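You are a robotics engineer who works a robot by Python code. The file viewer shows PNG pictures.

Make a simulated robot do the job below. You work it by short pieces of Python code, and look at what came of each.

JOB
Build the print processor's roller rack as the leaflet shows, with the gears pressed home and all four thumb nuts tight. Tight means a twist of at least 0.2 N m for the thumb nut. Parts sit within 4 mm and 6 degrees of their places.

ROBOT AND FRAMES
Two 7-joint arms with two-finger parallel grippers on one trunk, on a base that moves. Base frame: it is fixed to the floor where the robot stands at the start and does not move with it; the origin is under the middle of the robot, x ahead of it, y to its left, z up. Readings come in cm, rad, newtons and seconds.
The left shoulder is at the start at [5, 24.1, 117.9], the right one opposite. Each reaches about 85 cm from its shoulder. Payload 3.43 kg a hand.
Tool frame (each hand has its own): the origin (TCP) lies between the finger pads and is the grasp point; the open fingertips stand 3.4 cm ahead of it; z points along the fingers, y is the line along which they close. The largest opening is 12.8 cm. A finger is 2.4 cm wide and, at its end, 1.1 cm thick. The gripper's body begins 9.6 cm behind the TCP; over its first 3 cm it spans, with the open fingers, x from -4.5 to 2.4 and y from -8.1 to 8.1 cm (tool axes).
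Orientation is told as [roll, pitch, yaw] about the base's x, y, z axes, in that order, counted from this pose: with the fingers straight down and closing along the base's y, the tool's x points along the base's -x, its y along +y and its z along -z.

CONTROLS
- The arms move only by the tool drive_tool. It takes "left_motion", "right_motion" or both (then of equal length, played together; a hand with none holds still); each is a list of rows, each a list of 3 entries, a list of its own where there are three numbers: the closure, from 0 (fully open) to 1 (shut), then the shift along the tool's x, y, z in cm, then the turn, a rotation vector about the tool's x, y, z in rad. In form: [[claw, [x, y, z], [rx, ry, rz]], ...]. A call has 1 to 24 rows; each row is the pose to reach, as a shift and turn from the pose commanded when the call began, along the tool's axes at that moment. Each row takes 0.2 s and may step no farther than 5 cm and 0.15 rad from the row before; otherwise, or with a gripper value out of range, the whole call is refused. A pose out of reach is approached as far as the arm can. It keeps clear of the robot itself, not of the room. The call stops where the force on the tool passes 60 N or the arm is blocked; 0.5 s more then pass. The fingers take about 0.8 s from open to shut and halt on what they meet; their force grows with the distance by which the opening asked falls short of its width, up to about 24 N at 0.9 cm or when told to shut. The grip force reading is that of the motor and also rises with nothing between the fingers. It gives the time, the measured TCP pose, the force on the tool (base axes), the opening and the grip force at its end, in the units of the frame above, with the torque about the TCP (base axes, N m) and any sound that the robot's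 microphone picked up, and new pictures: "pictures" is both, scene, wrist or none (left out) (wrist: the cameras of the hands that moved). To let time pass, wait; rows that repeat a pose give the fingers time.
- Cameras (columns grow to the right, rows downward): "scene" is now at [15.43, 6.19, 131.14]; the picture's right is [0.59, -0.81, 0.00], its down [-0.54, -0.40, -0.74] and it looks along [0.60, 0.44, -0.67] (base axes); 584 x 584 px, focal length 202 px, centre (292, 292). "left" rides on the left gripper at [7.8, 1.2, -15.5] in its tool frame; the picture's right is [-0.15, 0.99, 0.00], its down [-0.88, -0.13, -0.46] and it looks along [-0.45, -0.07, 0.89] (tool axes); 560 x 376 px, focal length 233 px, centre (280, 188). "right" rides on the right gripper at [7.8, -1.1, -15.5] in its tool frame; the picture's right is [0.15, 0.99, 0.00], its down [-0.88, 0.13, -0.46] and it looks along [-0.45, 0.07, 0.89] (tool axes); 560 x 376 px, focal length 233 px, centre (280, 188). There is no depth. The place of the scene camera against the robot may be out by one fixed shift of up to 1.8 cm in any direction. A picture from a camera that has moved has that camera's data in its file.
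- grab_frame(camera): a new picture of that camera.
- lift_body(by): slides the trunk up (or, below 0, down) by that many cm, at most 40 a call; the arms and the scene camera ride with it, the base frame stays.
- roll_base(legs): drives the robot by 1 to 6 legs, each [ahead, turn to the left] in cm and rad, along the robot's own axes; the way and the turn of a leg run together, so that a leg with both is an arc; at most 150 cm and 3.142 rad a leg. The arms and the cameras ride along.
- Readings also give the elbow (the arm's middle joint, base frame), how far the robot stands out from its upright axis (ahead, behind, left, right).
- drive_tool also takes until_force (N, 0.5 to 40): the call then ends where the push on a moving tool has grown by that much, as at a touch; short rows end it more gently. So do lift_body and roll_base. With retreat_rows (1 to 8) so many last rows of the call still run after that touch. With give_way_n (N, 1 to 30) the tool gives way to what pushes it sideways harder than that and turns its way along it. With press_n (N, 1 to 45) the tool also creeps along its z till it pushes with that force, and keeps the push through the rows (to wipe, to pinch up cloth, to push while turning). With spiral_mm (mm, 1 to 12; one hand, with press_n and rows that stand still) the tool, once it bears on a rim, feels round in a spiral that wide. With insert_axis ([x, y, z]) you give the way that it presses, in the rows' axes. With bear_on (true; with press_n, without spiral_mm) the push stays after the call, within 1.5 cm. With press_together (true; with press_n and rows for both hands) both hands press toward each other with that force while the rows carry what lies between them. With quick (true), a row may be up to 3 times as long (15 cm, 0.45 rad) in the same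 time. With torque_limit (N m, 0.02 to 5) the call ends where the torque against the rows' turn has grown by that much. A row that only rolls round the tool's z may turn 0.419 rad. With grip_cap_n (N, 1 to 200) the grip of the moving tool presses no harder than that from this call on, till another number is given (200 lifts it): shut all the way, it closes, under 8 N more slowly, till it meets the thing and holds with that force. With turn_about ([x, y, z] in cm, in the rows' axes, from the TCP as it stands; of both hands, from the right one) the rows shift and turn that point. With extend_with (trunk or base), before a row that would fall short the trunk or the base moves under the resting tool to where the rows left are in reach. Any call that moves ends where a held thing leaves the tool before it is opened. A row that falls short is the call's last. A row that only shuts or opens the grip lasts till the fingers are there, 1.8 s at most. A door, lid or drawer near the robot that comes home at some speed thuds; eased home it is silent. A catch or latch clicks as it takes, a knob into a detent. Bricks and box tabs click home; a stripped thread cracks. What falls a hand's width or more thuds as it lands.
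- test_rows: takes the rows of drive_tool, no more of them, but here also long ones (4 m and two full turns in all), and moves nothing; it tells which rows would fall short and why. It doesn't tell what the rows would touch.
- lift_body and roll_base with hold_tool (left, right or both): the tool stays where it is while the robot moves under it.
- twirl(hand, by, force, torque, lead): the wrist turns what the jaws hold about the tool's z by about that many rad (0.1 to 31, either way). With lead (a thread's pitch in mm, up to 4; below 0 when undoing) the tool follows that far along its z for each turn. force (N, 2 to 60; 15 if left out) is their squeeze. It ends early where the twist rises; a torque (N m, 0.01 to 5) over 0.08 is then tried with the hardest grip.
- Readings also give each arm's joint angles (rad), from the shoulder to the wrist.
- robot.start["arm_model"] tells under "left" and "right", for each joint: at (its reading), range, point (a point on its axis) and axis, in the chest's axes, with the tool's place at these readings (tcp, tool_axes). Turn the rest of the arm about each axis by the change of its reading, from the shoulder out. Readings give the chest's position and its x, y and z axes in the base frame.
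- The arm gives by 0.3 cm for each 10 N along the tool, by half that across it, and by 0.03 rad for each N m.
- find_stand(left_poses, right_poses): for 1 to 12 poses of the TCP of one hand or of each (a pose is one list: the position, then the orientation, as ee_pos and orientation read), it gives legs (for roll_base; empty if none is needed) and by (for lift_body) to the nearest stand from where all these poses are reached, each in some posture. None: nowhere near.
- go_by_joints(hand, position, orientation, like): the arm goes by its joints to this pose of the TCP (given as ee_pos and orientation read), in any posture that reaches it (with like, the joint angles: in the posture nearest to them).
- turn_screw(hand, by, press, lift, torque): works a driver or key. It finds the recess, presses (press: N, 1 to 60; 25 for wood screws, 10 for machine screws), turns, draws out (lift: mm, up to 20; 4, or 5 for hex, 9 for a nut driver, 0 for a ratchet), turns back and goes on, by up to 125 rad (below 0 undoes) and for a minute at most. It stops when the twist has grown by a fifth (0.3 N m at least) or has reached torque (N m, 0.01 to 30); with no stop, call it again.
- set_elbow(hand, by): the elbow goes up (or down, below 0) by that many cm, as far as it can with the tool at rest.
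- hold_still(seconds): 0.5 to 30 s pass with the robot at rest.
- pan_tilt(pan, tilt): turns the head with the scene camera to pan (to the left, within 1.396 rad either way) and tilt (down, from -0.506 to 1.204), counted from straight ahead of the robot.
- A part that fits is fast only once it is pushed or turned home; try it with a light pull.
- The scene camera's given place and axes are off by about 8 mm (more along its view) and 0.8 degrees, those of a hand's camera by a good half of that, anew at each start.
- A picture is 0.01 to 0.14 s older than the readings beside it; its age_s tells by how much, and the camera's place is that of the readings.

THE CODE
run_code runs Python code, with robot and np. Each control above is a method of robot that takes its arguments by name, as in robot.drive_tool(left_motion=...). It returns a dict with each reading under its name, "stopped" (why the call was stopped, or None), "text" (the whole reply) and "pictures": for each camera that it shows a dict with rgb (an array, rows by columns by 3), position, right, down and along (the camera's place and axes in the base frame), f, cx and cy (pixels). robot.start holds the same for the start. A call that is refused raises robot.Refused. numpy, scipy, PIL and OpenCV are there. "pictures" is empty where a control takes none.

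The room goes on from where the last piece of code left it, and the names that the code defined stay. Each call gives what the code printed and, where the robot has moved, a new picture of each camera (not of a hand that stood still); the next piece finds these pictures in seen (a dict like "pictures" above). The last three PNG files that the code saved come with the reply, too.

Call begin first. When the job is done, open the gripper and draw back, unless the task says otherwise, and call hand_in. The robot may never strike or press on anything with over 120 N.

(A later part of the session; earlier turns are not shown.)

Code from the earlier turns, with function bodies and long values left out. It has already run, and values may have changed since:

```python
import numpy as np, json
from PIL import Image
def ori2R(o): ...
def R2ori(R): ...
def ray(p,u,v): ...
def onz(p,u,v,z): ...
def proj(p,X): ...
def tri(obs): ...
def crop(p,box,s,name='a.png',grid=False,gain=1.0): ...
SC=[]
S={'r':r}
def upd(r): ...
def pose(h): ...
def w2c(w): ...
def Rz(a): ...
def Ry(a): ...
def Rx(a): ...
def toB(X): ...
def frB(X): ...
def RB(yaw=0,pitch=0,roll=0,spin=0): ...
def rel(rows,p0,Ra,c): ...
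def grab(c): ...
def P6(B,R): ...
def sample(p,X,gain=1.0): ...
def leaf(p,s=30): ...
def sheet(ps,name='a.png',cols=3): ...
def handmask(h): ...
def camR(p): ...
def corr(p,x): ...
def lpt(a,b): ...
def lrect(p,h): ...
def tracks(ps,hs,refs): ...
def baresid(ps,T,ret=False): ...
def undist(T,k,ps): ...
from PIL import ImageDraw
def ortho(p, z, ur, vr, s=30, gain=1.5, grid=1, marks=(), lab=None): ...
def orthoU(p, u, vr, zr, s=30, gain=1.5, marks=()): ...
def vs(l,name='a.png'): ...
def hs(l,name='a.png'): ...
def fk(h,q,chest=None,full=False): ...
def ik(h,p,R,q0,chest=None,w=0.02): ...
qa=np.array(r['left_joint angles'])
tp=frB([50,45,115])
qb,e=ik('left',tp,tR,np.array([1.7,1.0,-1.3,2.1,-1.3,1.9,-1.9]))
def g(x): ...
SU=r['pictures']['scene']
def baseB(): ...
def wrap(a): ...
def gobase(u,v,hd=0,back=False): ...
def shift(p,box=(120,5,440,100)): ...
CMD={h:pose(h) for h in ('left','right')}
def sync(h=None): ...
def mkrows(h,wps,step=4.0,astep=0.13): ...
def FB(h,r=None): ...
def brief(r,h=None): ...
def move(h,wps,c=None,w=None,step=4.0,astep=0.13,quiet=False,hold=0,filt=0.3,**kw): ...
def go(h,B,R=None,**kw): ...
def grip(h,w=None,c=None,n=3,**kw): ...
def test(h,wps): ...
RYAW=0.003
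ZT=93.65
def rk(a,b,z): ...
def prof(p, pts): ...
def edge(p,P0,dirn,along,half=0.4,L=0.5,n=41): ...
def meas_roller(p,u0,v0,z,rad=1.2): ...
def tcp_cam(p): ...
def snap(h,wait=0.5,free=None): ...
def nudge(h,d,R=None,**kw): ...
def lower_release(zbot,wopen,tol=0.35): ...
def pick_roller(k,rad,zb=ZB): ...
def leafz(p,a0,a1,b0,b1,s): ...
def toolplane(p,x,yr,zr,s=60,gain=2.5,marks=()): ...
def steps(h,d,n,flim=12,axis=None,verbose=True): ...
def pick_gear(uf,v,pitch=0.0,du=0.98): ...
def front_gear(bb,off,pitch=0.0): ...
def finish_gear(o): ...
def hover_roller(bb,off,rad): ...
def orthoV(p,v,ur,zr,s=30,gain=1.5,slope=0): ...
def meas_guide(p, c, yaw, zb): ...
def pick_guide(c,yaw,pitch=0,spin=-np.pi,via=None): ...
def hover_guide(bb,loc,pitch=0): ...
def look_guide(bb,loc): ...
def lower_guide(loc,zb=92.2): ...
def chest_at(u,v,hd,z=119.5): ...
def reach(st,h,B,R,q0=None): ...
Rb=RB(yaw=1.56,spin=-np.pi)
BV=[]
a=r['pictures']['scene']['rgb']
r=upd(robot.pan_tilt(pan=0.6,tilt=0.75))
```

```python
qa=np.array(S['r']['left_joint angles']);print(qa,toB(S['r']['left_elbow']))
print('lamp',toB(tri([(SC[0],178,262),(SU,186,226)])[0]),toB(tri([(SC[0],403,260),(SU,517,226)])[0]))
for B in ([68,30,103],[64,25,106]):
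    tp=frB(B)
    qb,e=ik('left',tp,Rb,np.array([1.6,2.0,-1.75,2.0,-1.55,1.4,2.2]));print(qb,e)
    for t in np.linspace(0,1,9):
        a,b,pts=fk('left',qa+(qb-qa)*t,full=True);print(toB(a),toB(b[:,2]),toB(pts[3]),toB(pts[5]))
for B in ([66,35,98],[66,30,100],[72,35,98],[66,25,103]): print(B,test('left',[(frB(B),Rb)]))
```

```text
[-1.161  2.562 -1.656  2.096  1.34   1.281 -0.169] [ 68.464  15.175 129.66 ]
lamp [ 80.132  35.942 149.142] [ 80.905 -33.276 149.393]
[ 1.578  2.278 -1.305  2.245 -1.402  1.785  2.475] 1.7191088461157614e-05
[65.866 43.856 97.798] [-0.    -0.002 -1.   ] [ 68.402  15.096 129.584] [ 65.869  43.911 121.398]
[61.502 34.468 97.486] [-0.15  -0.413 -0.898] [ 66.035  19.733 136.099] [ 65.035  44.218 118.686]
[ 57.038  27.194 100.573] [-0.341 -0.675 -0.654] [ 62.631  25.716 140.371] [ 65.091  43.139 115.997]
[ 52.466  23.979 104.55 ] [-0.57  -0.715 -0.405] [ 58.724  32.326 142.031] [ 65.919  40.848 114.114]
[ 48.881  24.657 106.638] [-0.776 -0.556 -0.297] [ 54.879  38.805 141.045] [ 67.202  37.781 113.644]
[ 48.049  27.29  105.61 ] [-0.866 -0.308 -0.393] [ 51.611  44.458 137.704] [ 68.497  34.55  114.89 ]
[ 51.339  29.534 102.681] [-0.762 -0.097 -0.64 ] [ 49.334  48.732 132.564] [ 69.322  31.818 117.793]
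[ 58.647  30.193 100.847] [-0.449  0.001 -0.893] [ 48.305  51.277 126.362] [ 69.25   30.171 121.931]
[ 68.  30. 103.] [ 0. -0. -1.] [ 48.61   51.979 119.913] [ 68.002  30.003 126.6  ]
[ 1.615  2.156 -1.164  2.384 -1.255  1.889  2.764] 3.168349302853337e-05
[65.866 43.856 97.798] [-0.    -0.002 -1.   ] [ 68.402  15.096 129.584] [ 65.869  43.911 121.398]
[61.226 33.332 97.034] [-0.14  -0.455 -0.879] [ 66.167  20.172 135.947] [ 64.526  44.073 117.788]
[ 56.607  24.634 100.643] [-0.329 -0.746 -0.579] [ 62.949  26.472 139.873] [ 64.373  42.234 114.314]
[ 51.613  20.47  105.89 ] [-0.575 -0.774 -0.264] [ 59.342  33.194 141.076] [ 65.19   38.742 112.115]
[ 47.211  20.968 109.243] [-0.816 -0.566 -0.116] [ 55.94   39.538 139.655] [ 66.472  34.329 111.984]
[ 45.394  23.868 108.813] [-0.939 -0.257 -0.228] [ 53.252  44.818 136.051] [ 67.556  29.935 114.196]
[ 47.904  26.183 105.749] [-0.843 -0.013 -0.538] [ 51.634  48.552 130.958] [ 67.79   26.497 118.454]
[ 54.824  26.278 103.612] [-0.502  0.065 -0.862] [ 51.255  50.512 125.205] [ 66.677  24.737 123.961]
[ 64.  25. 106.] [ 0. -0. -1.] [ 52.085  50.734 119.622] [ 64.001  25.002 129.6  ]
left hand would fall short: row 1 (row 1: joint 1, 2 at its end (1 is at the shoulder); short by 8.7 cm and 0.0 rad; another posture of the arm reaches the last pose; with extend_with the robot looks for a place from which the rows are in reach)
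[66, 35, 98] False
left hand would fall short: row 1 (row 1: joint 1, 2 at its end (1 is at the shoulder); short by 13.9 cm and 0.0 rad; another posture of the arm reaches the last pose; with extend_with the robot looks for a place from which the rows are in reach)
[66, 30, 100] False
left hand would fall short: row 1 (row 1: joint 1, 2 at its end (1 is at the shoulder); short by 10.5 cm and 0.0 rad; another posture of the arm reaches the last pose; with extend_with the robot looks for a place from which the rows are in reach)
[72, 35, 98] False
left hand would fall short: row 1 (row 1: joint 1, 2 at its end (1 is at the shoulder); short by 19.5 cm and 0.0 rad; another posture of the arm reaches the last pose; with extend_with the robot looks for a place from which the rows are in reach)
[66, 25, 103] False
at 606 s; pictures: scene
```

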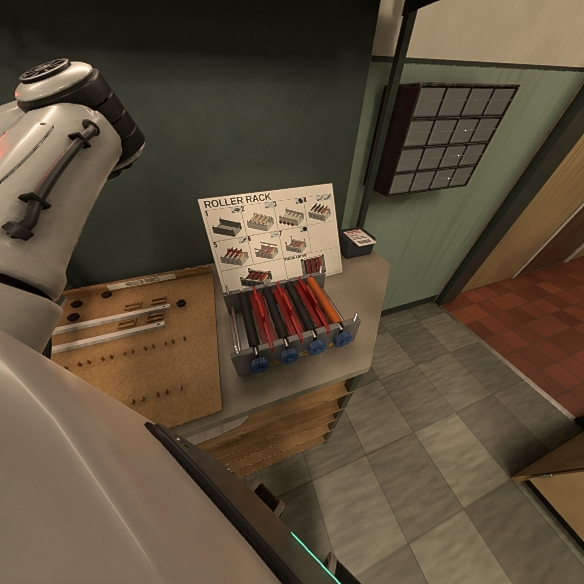

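```python
r=upd(robot.roll_base(legs=[[0,0.93]]));sync();brief(r);print(baseB(),toB(r['left_elbow']))
qa=np.array(S['r']['left_joint angles'])
tp=frB([33,64,105]);tR=RB(yaw=1.56+0.93-0.5,spin=-np.pi)
qb,e=ik('left',tp,tR,np.array([1.6,2.0,-1.75,2.0,-1.55,1.4,2.0]));print(qb,e)
for t in np.linspace(0,1,9):
    a,b,pts=fk('left',qa+(qb-qa)*t,full=True);print(toB(a),toB(b[:,2]),toB(pts[3]),toB(pts[5]))
r=upd(robot.pan_tilt(pan=1.2,tilt=0.45))
```

```text
t=608.6 stop=None
 left: B=[20.639 69.793 97.87 ] cmd=[20.639 69.793 97.87 ] o=[ 0.001 -0.004 -0.652] F=[0.5 0.1 1.1] T=[0.02 0.03 0.04] w=2.62 gf=0.0 q7=-0.169
 right: B=[ 45.86  -15.157 110.13 ] cmd=[ 45.86  -15.157 110.13 ] o=[ 0.002 -0.001  0.011] F=[ 0.2 -0.2  0.5] T=[0. 0. 0.] w=12.81 gf=0.0 q7=-1.89
[17.986 11.533  0.002] [ 45.185  54.613 129.76 ]
[ 1.605  2.249 -1.248  2.196 -1.378  1.865  1.959] 1.4736384170865724e-05
[20.63  69.753 97.74 ] [ 0.006 -0.001 -1.   ] [ 45.083  54.659 129.69 ] [ 20.486  69.787 121.34 ]
[26.02  60.662 97.409] [ 0.26  -0.372 -0.891] [ 39.84   55.596 136.148] [ 19.89   69.45  118.436]
[ 29.493  52.784 100.727] [ 0.357 -0.687 -0.633] [ 32.935  56.496 140.298] [ 21.06   68.987 115.669]
[ 29.427  47.307 104.985] [ 0.242 -0.894 -0.377] [ 25.296  57.359 141.795] [ 23.716  68.405 113.881]
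[ 26.719  45.01  107.281] [-0.021 -0.962 -0.272] [ 17.883  58.187 140.641] [ 27.223  67.713 113.701]
[ 24.105  46.121 106.432] [-0.281 -0.881 -0.381] [ 11.565  58.981 137.169] [ 30.727  66.917 115.408]
[ 24.265  50.286 103.797] [-0.384 -0.667 -0.639] [  7.011  59.743 131.975] [ 33.322  66.028 118.866]
[ 27.892  56.642 102.425] [-0.269 -0.356 -0.895] [  4.617  60.472 125.828] [ 34.237  65.053 123.542]
[ 33.  64. 105.] [ 0.  0. -1.] [  4.476  61.167 119.551] [ 33.     64.004 128.6  ]
at 610 s; pictures: scene, right, left
```

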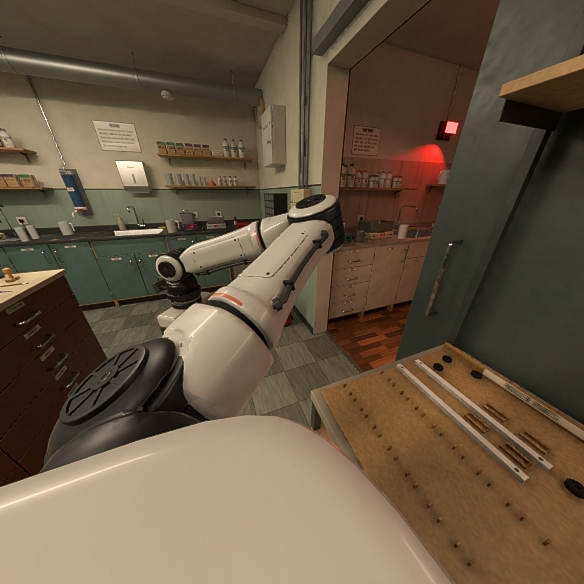

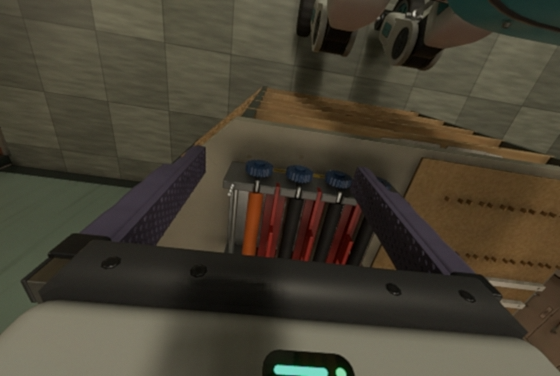

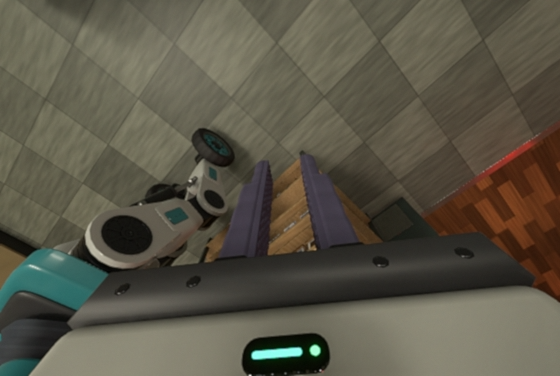

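```python
tp=frB([34,72,105]);tR=RB(yaw=1.56+0.93-0.5,spin=-np.pi)
qb,e=ik('left',tp,tR,np.array([1.6,2.0,-1.75,2.0,-1.55,1.4,2.0]));print(qb,e)
try:
    r=upd(robot.go_by_joints(hand='left',position=tp.tolist(),orientation=R2ori(tR).tolist(),like=qb.tolist()));sync('left');brief(r,'left');print(r['left_joint angles'],toB(r['left_elbow']))
except robot.Refused as e: print(e)
```

```text
[ 1.582  2.161 -1.279  1.891 -1.479  1.858  1.729] 1.60644155621615e-05
t=615.7 stop=None
 left: B=[ 33.891  72.071 105.   ] cmd=[ 33.891  72.071 105.   ] o=[ 0.001  0.    -1.152] F=[ 0.4 -0.4 -0.3] T=[ 0.01  0.02 -0.02] w=2.62 gf=0.1 q7=1.719
[1.515, 2.178, -1.262, 1.894, -1.454, 1.808, 1.719] [  6.568  62.385 121.19 ]
at 616 s; pictures: scene, left
```

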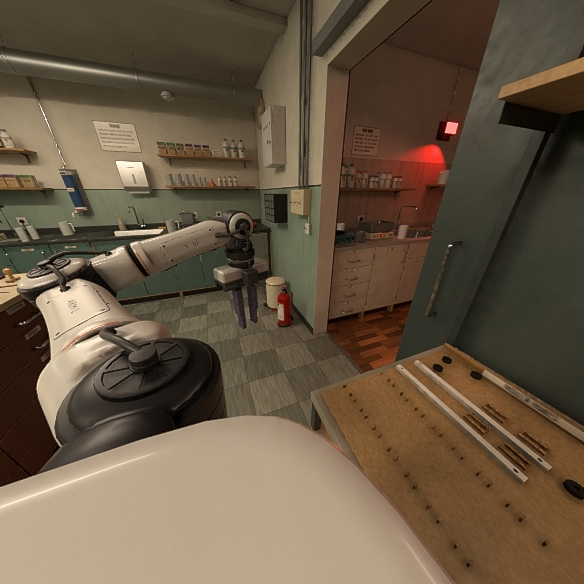

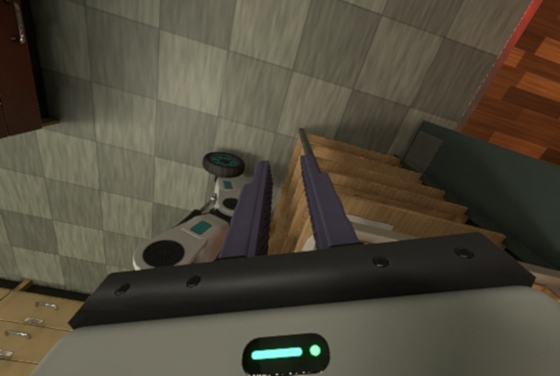

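```python
r=upd(robot.roll_base(legs=[[0,-0.69]]));sync();print(r['stopped'],baseB())
r=upd(robot.pan_tilt(pan=0.45,tilt=0.75))
def blob(p,c,z,rad=0.6,dark=True,s=40):
    # centroid of a dark (or bright) spot on the plane z around c
    g=np.arange(-rad,rad+1e-6,1/s);uu,vv=np.meshgrid(c[0]+g,c[1]+g)
    im=sample(p,frB(np.stack([uu,vv,np.full_like(uu,z)],-1))).astype(float).mean(-1)
    m=(uu-c[0])**2+(vv-c[1])**2<rad**2
    if not dark: im=-im
    th=(np.percentile(im[m],3)+np.percentile(im[m],90))/2
    w=(im<th)&m
    return np.array([uu[w].mean(),vv[w].mean()]),2*np.sqrt(w.sum()/np.pi)/s
def pick_bar(hole,yaw):
    e=np.array([np.cos(yaw),np.sin(yaw),0]);R=RB(yaw=yaw,spin=-np.pi)
    G=np.array([hole[0],hole[1],0])-6.9*e
    go('left',[G[0],G[1],100],R,w=2.6,quiet=True);go('left',[G[0],G[1],92],R,quiet=True,step=3)
    p=snap('left');t=toB(p['tcp']);cc=toB(CMD['left'][0]);h,d=blob(p,hole,86.9);print('hole',h,d,'tcp-cmd',t-cc,S['r']['left_joint angles'])
    G=np.r_[h,0]-6.9*e+(cc-t)
    r=go('left',[G[0],G[1],88.8],R,until_force=3,step=0.5)
    zc=toB(pose('left')[0])[2];assert r['stopped'] and zc<89.7
    go('left',[G[0],G[1],zc+0.15],R,quiet=True,filt=0)
    r=grip('left',c=1.0,n=2);assert 1.1<r['left_gripper_width']<1.7
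    g=snap('left');h,d=blob(g,h,86.9)
    loc=g['Rt'].T@(frB(np.r_[h,86.9])-g['tcp']);print('hole top in tool',loc)
    nudge('left',[0,0,2],step=0.7,quiet=True);nudge('left',[0,0,11],quiet=True,step=2.5)
    g2=snap('left');print(FB('left'),toB(S['r']['left_torque']))
    return loc,g,g2
def tooltop(p,z,xr,yr,s=50,gain=1.5,marks=()):
    yy,xx=np.meshgrid(yr[0]+(np.arange(int((yr[1]-yr[0])*s))+.5)/s,xr[1]-(np.arange(int((xr[1]-xr[0])*s))+.5)/s)
    im=Image.fromarray(sample(p,p['tcp']+np.stack([xx,yy,np.full_like(yy,z)],-1)@p['Rt'].T,gain));d=ImageDraw.Draw(im)
    for y in np.arange(np.ceil(yr[0]),yr[1]): d.line([((y-yr[0])*s,0),((y-yr[0])*s,6)],fill='yellow');d.text(((y-yr[0])*s,8),f'{y:g}',fill='yellow')
    for x in np.arange(np.ceil(xr[0]),xr[1]): d.line([(0,(xr[1]-x)*s),(6,(xr[1]-x)*s)],fill='yellow');d.text((8,(xr[1]-x)*s-5),f'{x:g}',fill='yellow')
    for m in marks:
        a,b=(m[1]-yr[0])*s,(xr[1]-m[0])*s
        if len(m)>2: d.ellipse([a-m[2]*s,b-m[2]*s,a+m[2]*s,b+m[2]*s],outline=(0,255,0))
        else: d.line([(a-5,b),(a+5,b)],fill=(0,255,0));d.line([(a,b-5),(a,b+5)],fill=(0,255,0))
    return np.array(im)
loc,g,g2=pick_bar((75.81,53.17),1.5567)
hs([tooltop(p,loc[2],(-9,10),(-3,3),50,marks=[loc[:2]]) for p in (g,g2)])
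```

```text
None [17.745 12.03  -0.68 ]
hole [75.765 53.094] 0.6395531281654175 tcp-cmd [-0.021 -0.066  0.017] [1.316, 1.957, -1.552, 1.695, -1.504, 1.344, 1.972]
t=624.2 stop=stopped in row 7 (left hand): the force on the tool changed by as much as was asked; the commanded pose now lies on the row's line, as far along as the tool got
 left: B=[75.821 46.33  89.4  ] cmd=[75.821 46.33  89.4  ] o=[-0.002  0.002 -1.584] F=[ 0.4 -0.8  1.2] T=[-0.01  0.03  0.  ] w=2.62 gf=0.1 q7=1.972
 stopped in row 7 (left hand): the force on the tool changed by as much as was asked; the commanded pose now lies on the row's line, as far along as the tool got
t=626.0 stop=None
 left: B=[75.62  46.278 89.56 ] cmd=[75.689 46.261 89.55 ] o=[ 0.    -0.007 -1.583] F=[-0.3  0.2  0.2] T=[-0.01 -0.02  0.04] w=1.31 gf=24.3 q7=1.963
hole top in tool [ 6.865 -0.04   2.571]
[ 0.063  0.083 -0.89 ] [ 0.039  0.018 -0.01 ]
at 629 s; pictures: scene, right, left, a.png
```

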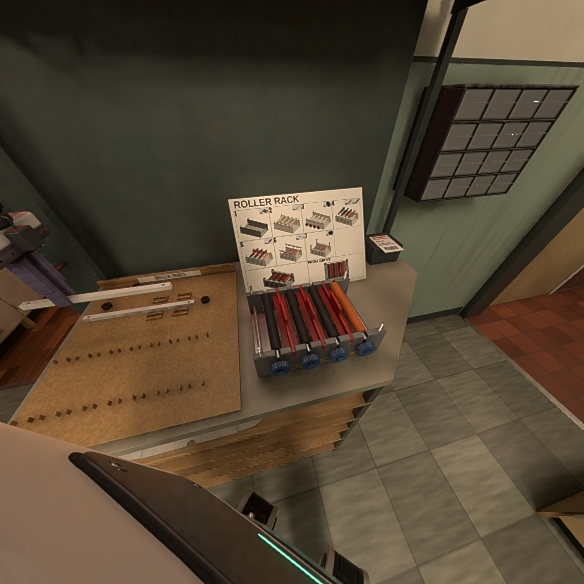

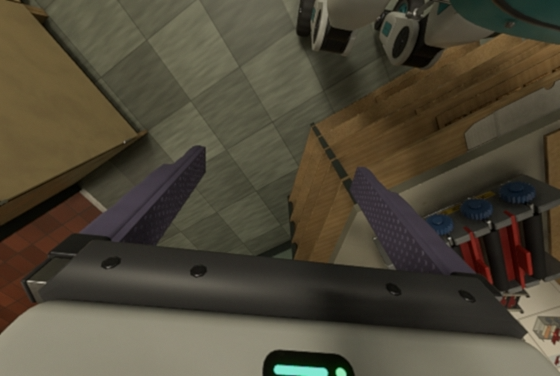

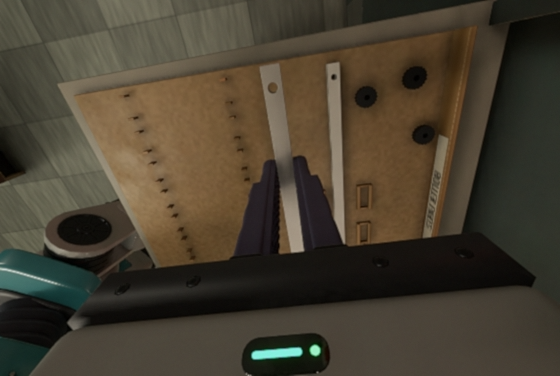

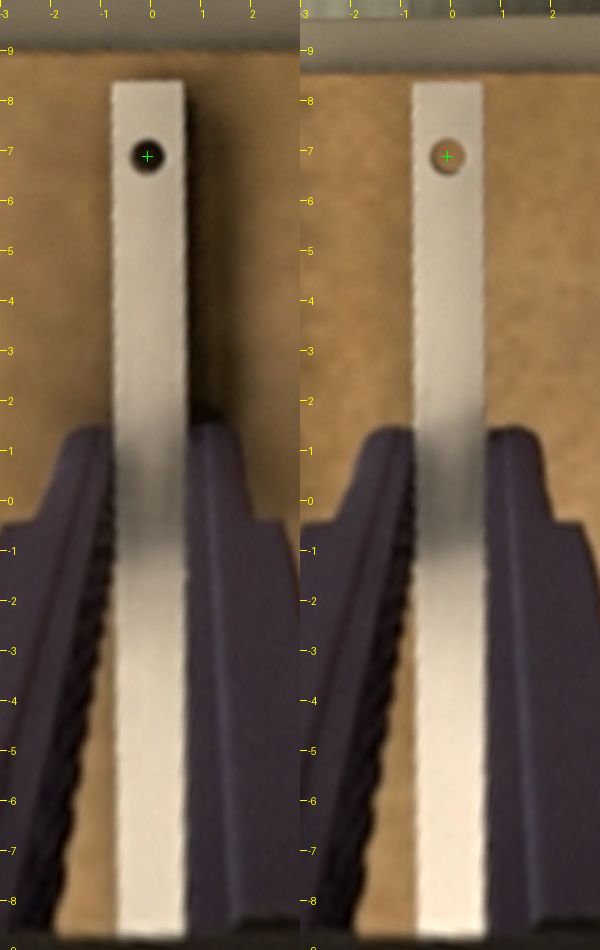

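```python
Rp=RB(yaw=-np.pi/2+RYAW,spin=-np.pi)
def carry_bar():
    go('left',[73,32,106],Rb,quiet=True)
    move('left',[(frB([70,22,106]),RB(yaw=0.4,spin=-np.pi)),(frB([69,14,106]),RB(yaw=-0.6,spin=-np.pi)),(frB([68,4,106]),Rp)],quiet=True,astep=0.1)
carry_bar()
def bar_to(a,zb,loc,du=0,dv=0,R=None,**kw):
    R=Rp if R is None else R
    hb=R@(loc+[0,0,1.0])
    return move('left',[(frB(rk(a+du,-13.5+dv,zb))-hb,R)],**kw)
bar_to(9.5,101.5,loc,du=2,quiet=True)
bar_to(9.5,97.0,loc,du=2,step=2)
B0=snap('left');print(S['r']['left_joint angles'])
ht=toB(B0['tcp']+B0['Rt']@loc);print('hole top',ht)
mk=[rk(9.5,-13.5,0)[:2]]
vs([ortho(B0,z,(72,78),(-24,-1),55,1.6,marks=mk+[ht[:2]]) for z in (ht[2],96.3,ZT)])
```

```text
t=640.3 stop=None
 left: B=[ 75.871 -14.059 100.62 ] cmd=[ 75.947 -13.983 100.586] o=[-0.001  0.002  1.573] F=[ 0.2 -0.5 -0.4] T=[-0.07 -0.01  0.03] w=1.31 gf=23.9 q7=-0.307
[1.583, 0.302, -1.445, 0.881, -1.648, 1.674, -0.307]
hole top [ 76.037 -20.839  98.029]
at 641 s; pictures: scene, left, a.png
```

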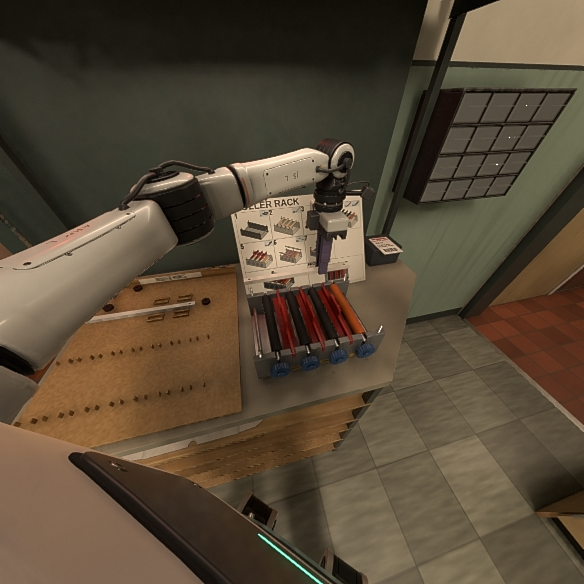

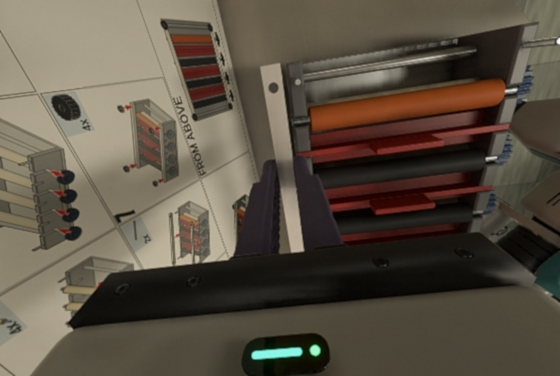

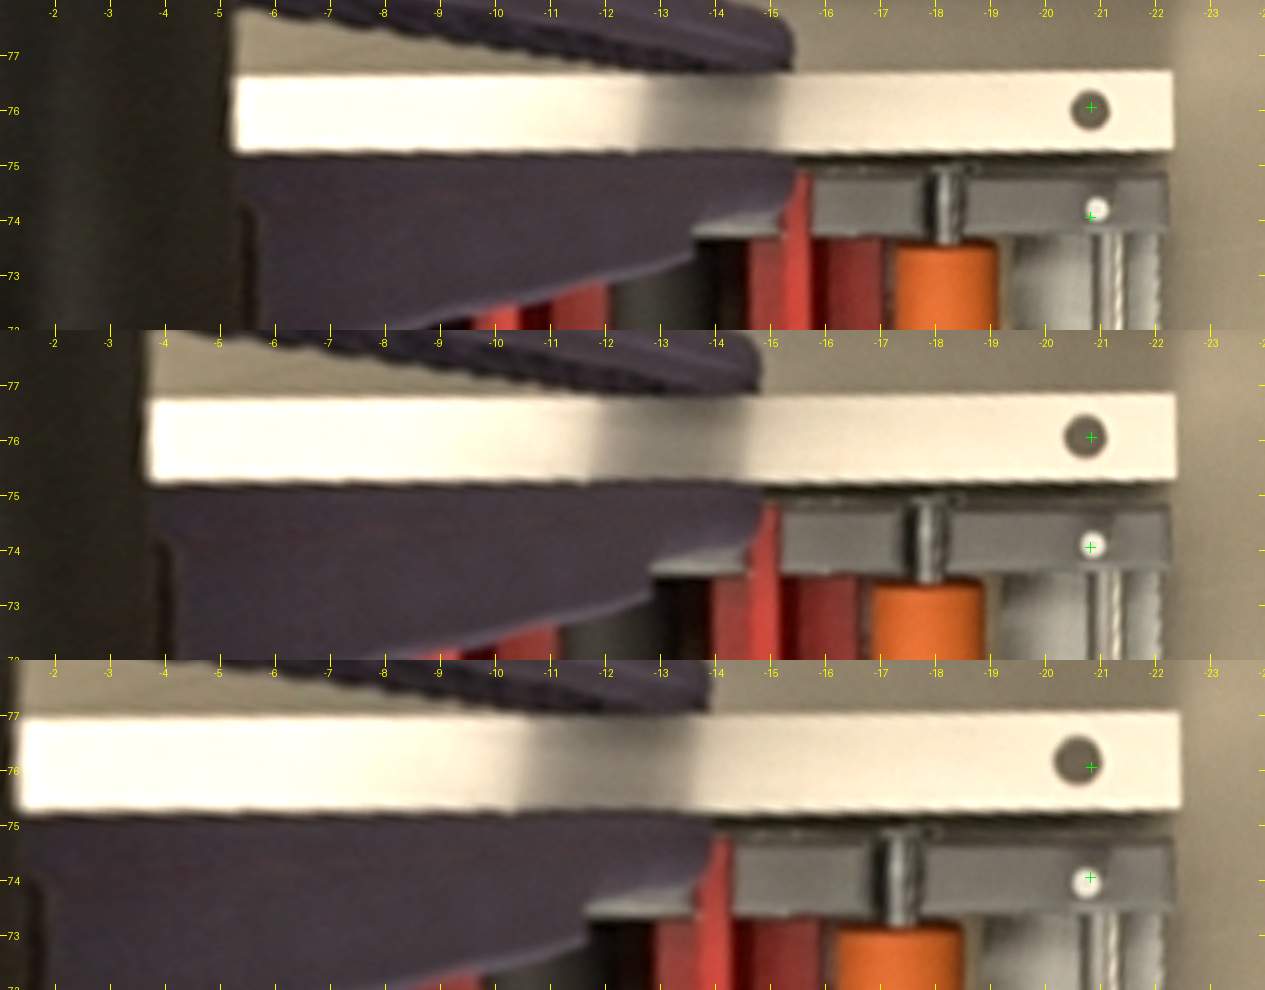

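```python
nudge('left',[-1.88,-0.05,0],quiet=True,filt=0)
B1=snap('left');ht=toB(B1['tcp']+B1['Rt']@loc);print('hole top',ht,B1['Rt'].T@np.array([0,0,1]))
hs([ortho(B1,z,(72,76),(-23,-19),130,1.6,marks=[ht[:2]]) for z in (ht[2],96.3)])
Sn=snap('scene',0);crop(Sn,(225,255,385,335),8,'b.png',gain=1.5)
```

```text
hole top [ 74.082 -20.897  97.974] [ 0.002 -0.002 -1.   ]
at 642 s; pictures: scene, left, a.png, b.png
```

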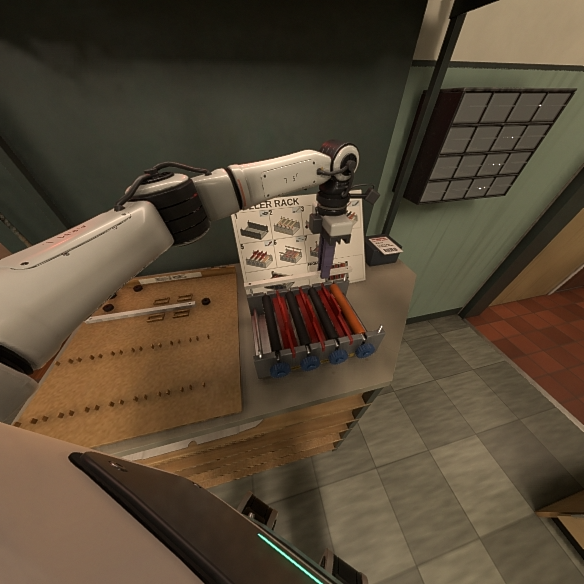

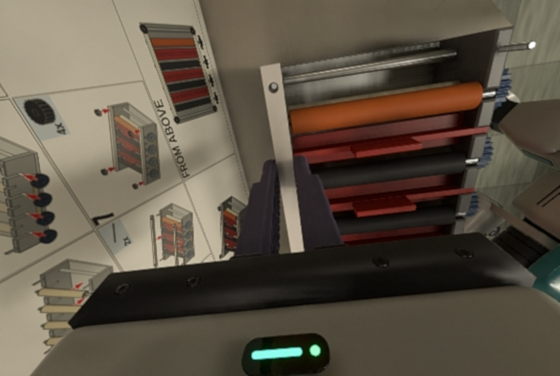

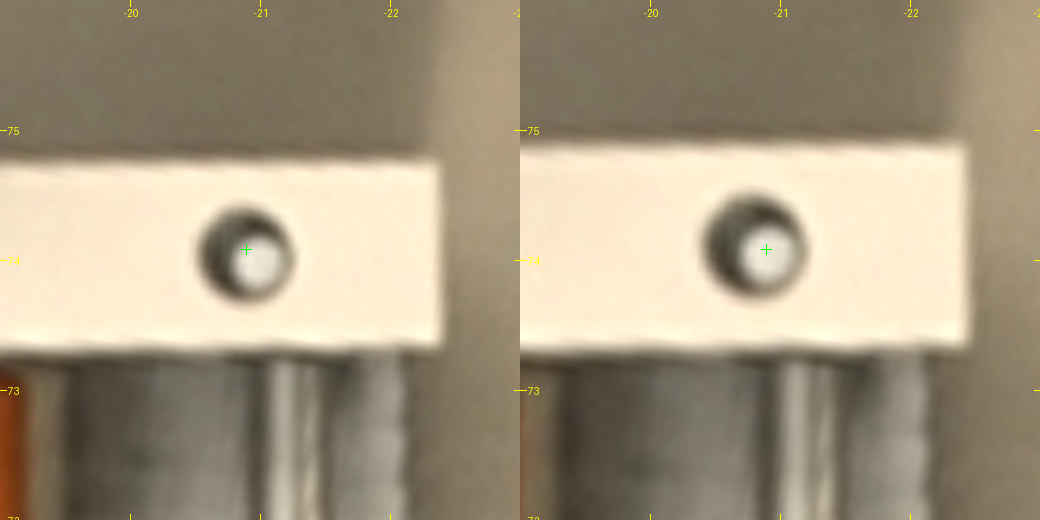

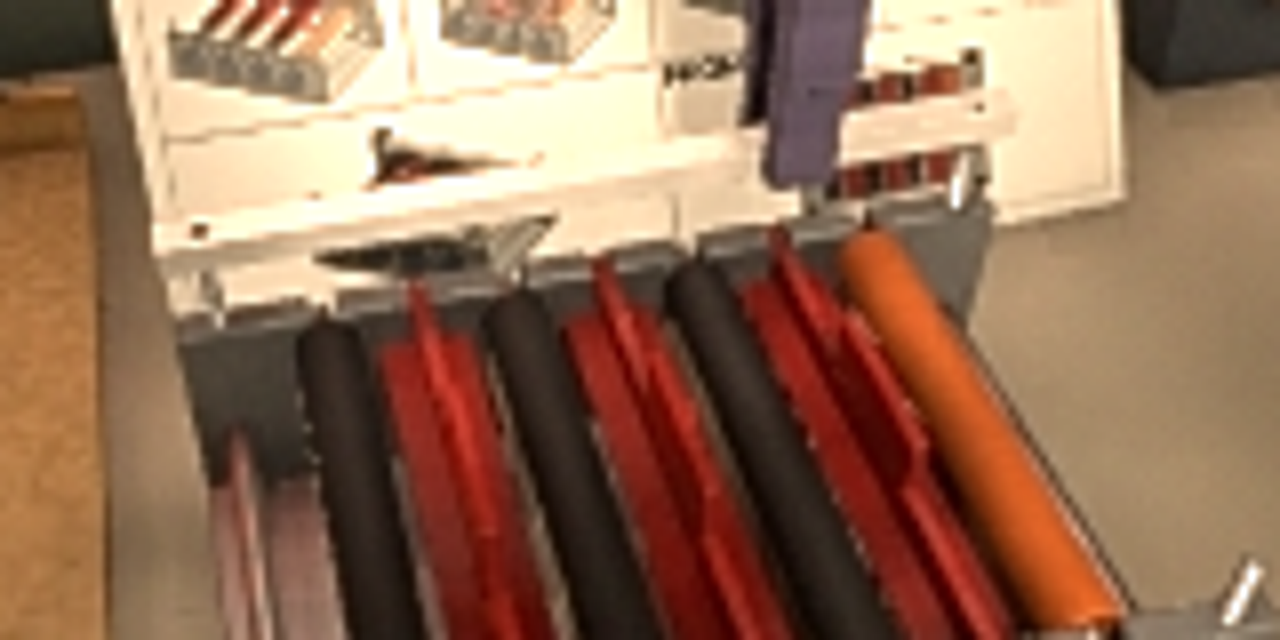

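```python
def sink(h,dz,n,flim=3.0,tlim=0.2,T0=None):
    for i in range(n):
        r=nudge(h,[0,0,dz],quiet=True,filt=0,hold=2)
        F=FB(h);T=toB(r[h+'_torque']);print(i,'cmd z %.2f'%CMD[h][0][2],'at',toB(pose(h)[0]),'F',F.round(1),'T',T.round(2),[k for k in r if 'hear' in k or 'sound' in k])
        if F[2]>flim or np.linalg.norm(F[:2])>flim+1 or np.linalg.norm(T-T0)>tlim or r['stopped']: return False
    return True
T0=np.array([-0.05,0,0])
ok=sink('left',-0.2,9,T0=T0)
B2=snap('left');ht=toB(B2['tcp']+B2['Rt']@loc);print('hole top',ht)
hs([ortho(B2,z,(72,76),(-23,-19),130,1.6,marks=[ht[:2]]) for z in (ht[2],96.3)])
Sn=snap('scene',0);crop(Sn,(225,255,385,335),8,'b.png',gain=1.2)
```

```text
0 cmd z 100.39 at [ 74.16  -13.949 100.4  ] F [-0.  -0.1 -0.9] T [-0.07  0.01  0.01] []
1 cmd z 100.19 at [ 74.077 -13.971 100.27 ] F [ 0.5  0.3 -0.7] T [-0.03  0.01 -0.04] []
2 cmd z 99.99 at [ 74.131 -13.97  100.04 ] F [ 0.3  0.3 -0.6] T [-0.02  0.02 -0.01] []
3 cmd z 99.79 at [ 74.003 -13.997  99.76 ] F [ 0.3  0.5 -0.4] T [-0.05 -0.01  0.  ] []
4 cmd z 99.59 at [ 74.063 -13.923  99.58 ] F [-0.1  0.3 -0.7] T [-0.03  0.02 -0.01] []
5 cmd z 99.39 at [ 74.003 -13.997  99.35 ] F [ 0.1 -0.1 -0.5] T [-0.07  0.03 -0.02] []
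6 cmd z 99.19 at [ 74.056 -13.942  99.17 ] F [-0.3  0.1 -0.7] T [-0.03  0.03 -0.03] []
7 cmd z 98.99 at [ 74.127 -13.979  99.06 ] F [ 0.2 -0.  -0.5] T [-0.04 -0.01 -0.04] []
8 cmd z 98.79 at [ 74.045 -13.884  98.74 ] F [-0.   0.2 -0.8] T [-0.06 -0.01  0.  ] []
hole top [ 74.117 -20.83   96.267]
at 649 s; pictures: scene, left, a.png, b.png
```

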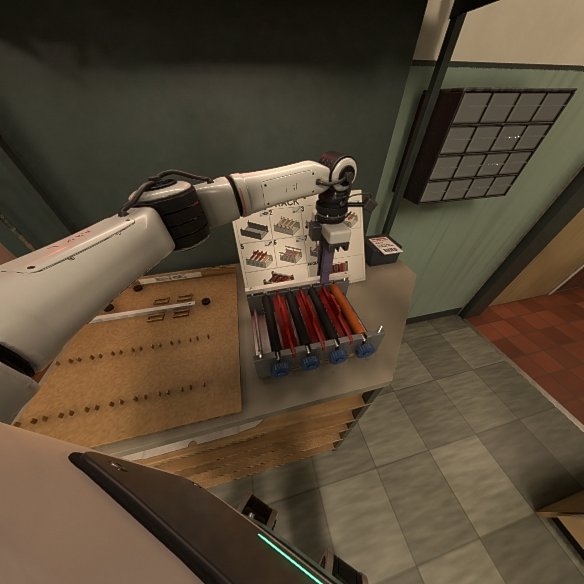

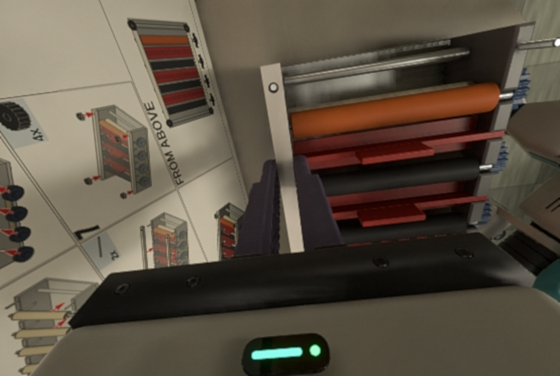

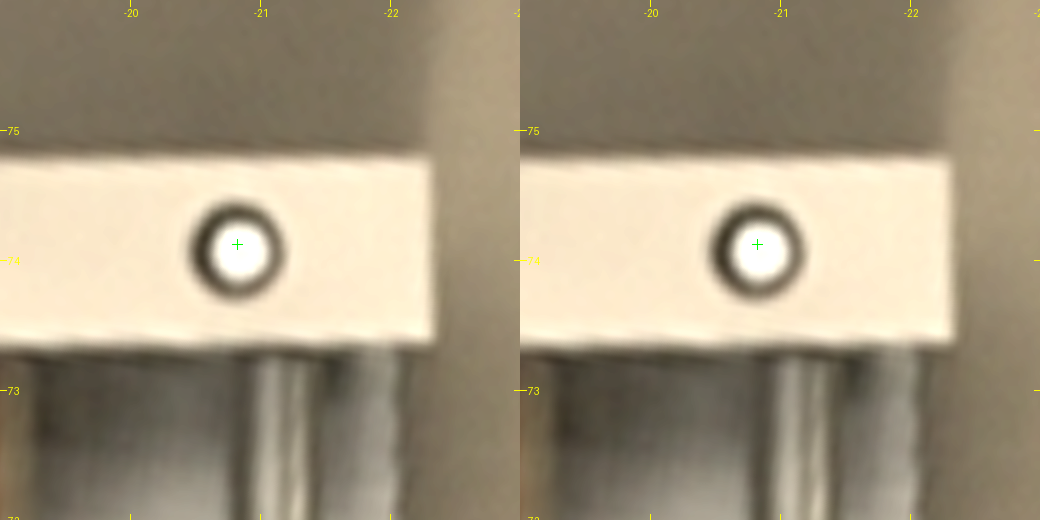

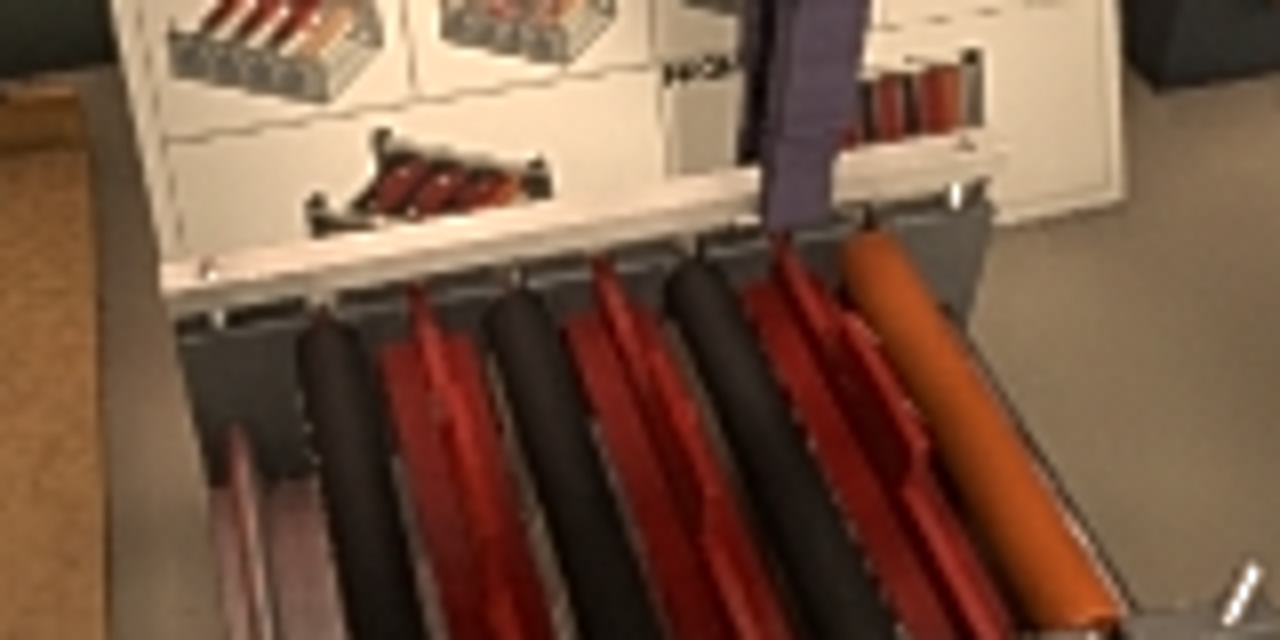

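```python
ok=sink('left',-0.2,11,T0=T0,flim=3,tlim=0.35)
zb=toB(pose('left')[0])[2]-loc[2]-1;print('bar bottom',zb)
if zb<93.95:
    grip('left',w=2.3,quiet=True)
    nudge('left',[0,0,2],step=1,quiet=True);nudge('left',[0,0,5],quiet=True)
    B3=snap('left')
    Sn=snap('scene',0);crop(Sn,(225,255,385,335),8,'b.png',gain=1.2)
```

```text
0 cmd z 98.59 at [ 74.014 -13.883  98.61 ] F [ 0.2 -0.4 -0.1] T [-0.09 -0.01 -0.03] []
1 cmd z 98.39 at [ 73.866 -13.934  98.36 ] F [ 0.1 -0.5 -0.4] T [-0.03  0.01  0.01] []
2 cmd z 98.19 at [ 74.025 -13.994  98.21 ] F [ 0.3 -0.1 -0.9] T [-0.05 -0.04 -0.05] []
3 cmd z 97.99 at [ 73.979 -13.977  97.97 ] F [ 0.4  0.5 -0.6] T [-0.03 -0.02 -0.02] []
4 cmd z 97.79 at [ 74.03  -13.868  97.72 ] F [ 0.3  0.5 -0.6] T [-0.01 -0.03  0.  ] []
5 cmd z 97.59 at [ 73.967 -13.951  97.59 ] F [ 0.6 -0.1  0. ] T [ 0.02 -0.04 -0.09] []
6 cmd z 97.39 at [ 74.039 -14.042  97.49 ] F [ 0.7 -1.2  1.5] T [ 0.28 -0.01 -0.13] []
bar bottom 93.91881180680589
at 657 s; pictures: scene, left, b.png
```

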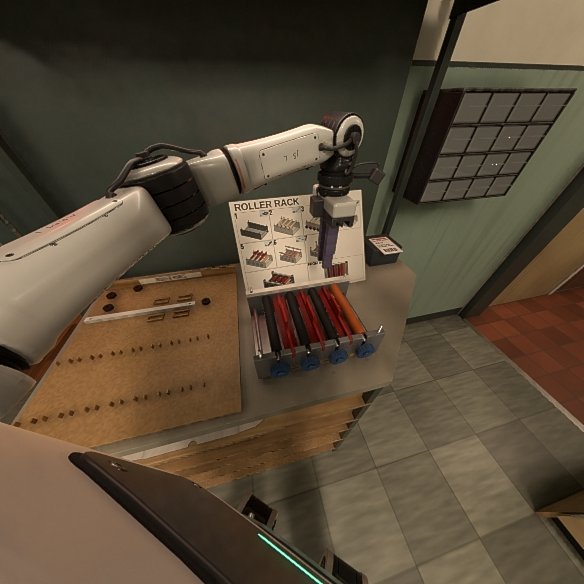

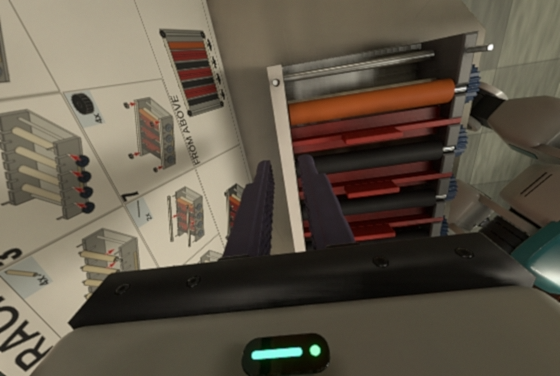

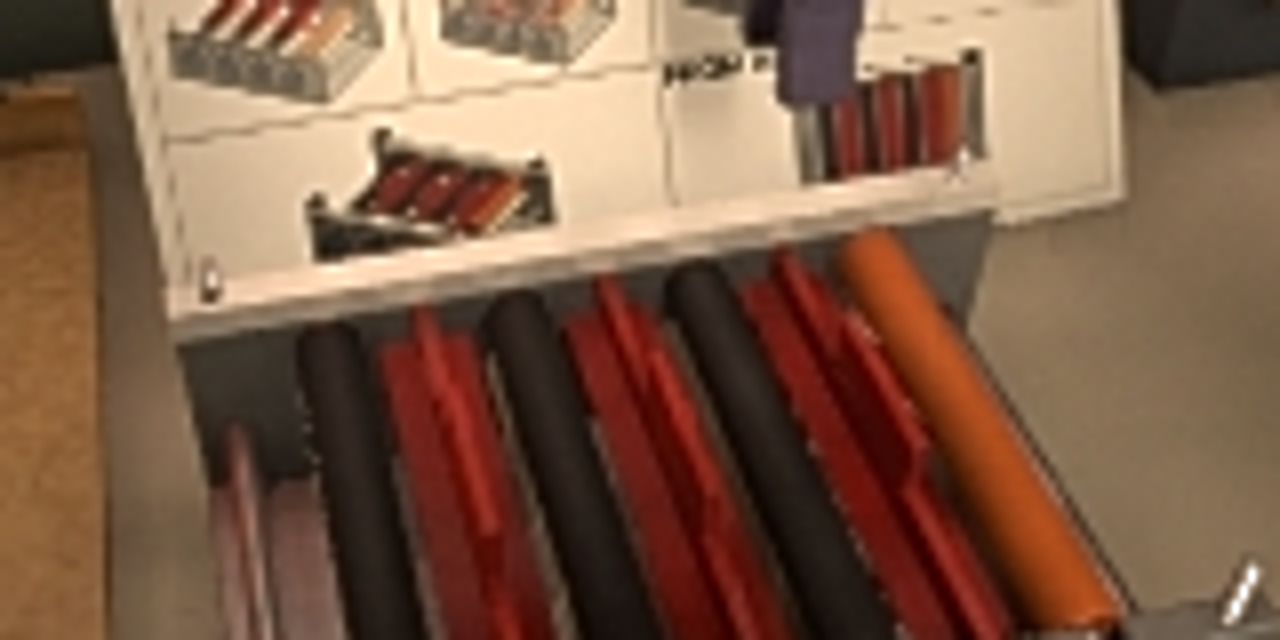

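```python
move('left',[(frB([70,4,105]),RB(yaw=-0.9,spin=-np.pi)),(frB([72,22,105]),RB(yaw=0.4,spin=-np.pi)),(frB([78,36,103]),Rb)],quiet=True)
loc,g,g2=pick_bar((82.54,52.41),1.558)
carry_bar()
bar_to(-9.5,102,loc,quiet=True)
bar_to(-9.5,97.1,loc,step=2)
B1=snap('left');ht=toB(B1['tcp']+B1['Rt']@loc);print('hole top',ht,S['r']['left_joint angles'])
hs([ortho(B1,z,(53,57),(-23,-19),130,1.6,marks=[ht[:2]]) for z in (ht[2],96.3)])
vs([ortho(B1,z,(52,58),(-24,-1),55,1.6,marks=[ht[:2]]) for z in (ht[2],ZT)],'c.png')
Sn=snap('scene',0);crop(Sn,(240,305,400,385),8,'b.png',gain=1.2)
```

```text
hole [82.55  52.374] 0.6463603682283013 tcp-cmd [ 0.001 -0.004  0.005] [1.351, 1.744, -1.532, 1.4, -1.504, 1.401, 1.895]
t=667.9 stop=stopped in row 7 (left hand): the force on the tool changed by as much as was asked; the commanded pose now lies on the row's line, as far along as the tool got
 left: B=[82.372 45.51  89.31 ] cmd=[82.372 45.51  89.31 ] o=[ 0.001  0.    -1.582] F=[ 1.1 -0.6  0. ] T=[-0.02  0.01  0.01] w=2.62 gf=0.2 q7=1.89
 stopped in row 7 (left hand): the force on the tool changed by as much as was asked; the commanded pose now lies on the row's line, as far along as the tool got
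t=669.2 stop=None
 left: B=[82.488 45.477 89.35 ] cmd=[82.461 45.479 89.46 ] o=[ 0.003  0.002 -1.589] F=[-0.  -0.1 -0. ] T=[-0.01  0.    0.03] w=1.31 gf=24.5 q7=1.88
hole top in tool [ 6.907 -0.026  2.478]
[ 0.064 -0.227 -0.79 ] [-0.019  0.007  0.   ]
t=684.0 stop=None
 left: B=[ 54.993 -14.    100.47 ] cmd=[ 54.994 -13.98  100.546] o=[0.002 0.001 1.568] F=[ 0.   0.1 -1. ] T=[-0.02  0.02 -0.01] w=1.31 gf=24.3 q7=0.394
hole top [ 54.975 -20.856  98.039] [1.424, 0.281, -1.257, 1.607, -1.707, 1.845, 0.394]
at 685 s; pictures: scene, left, a.png, c.png, b.png
```

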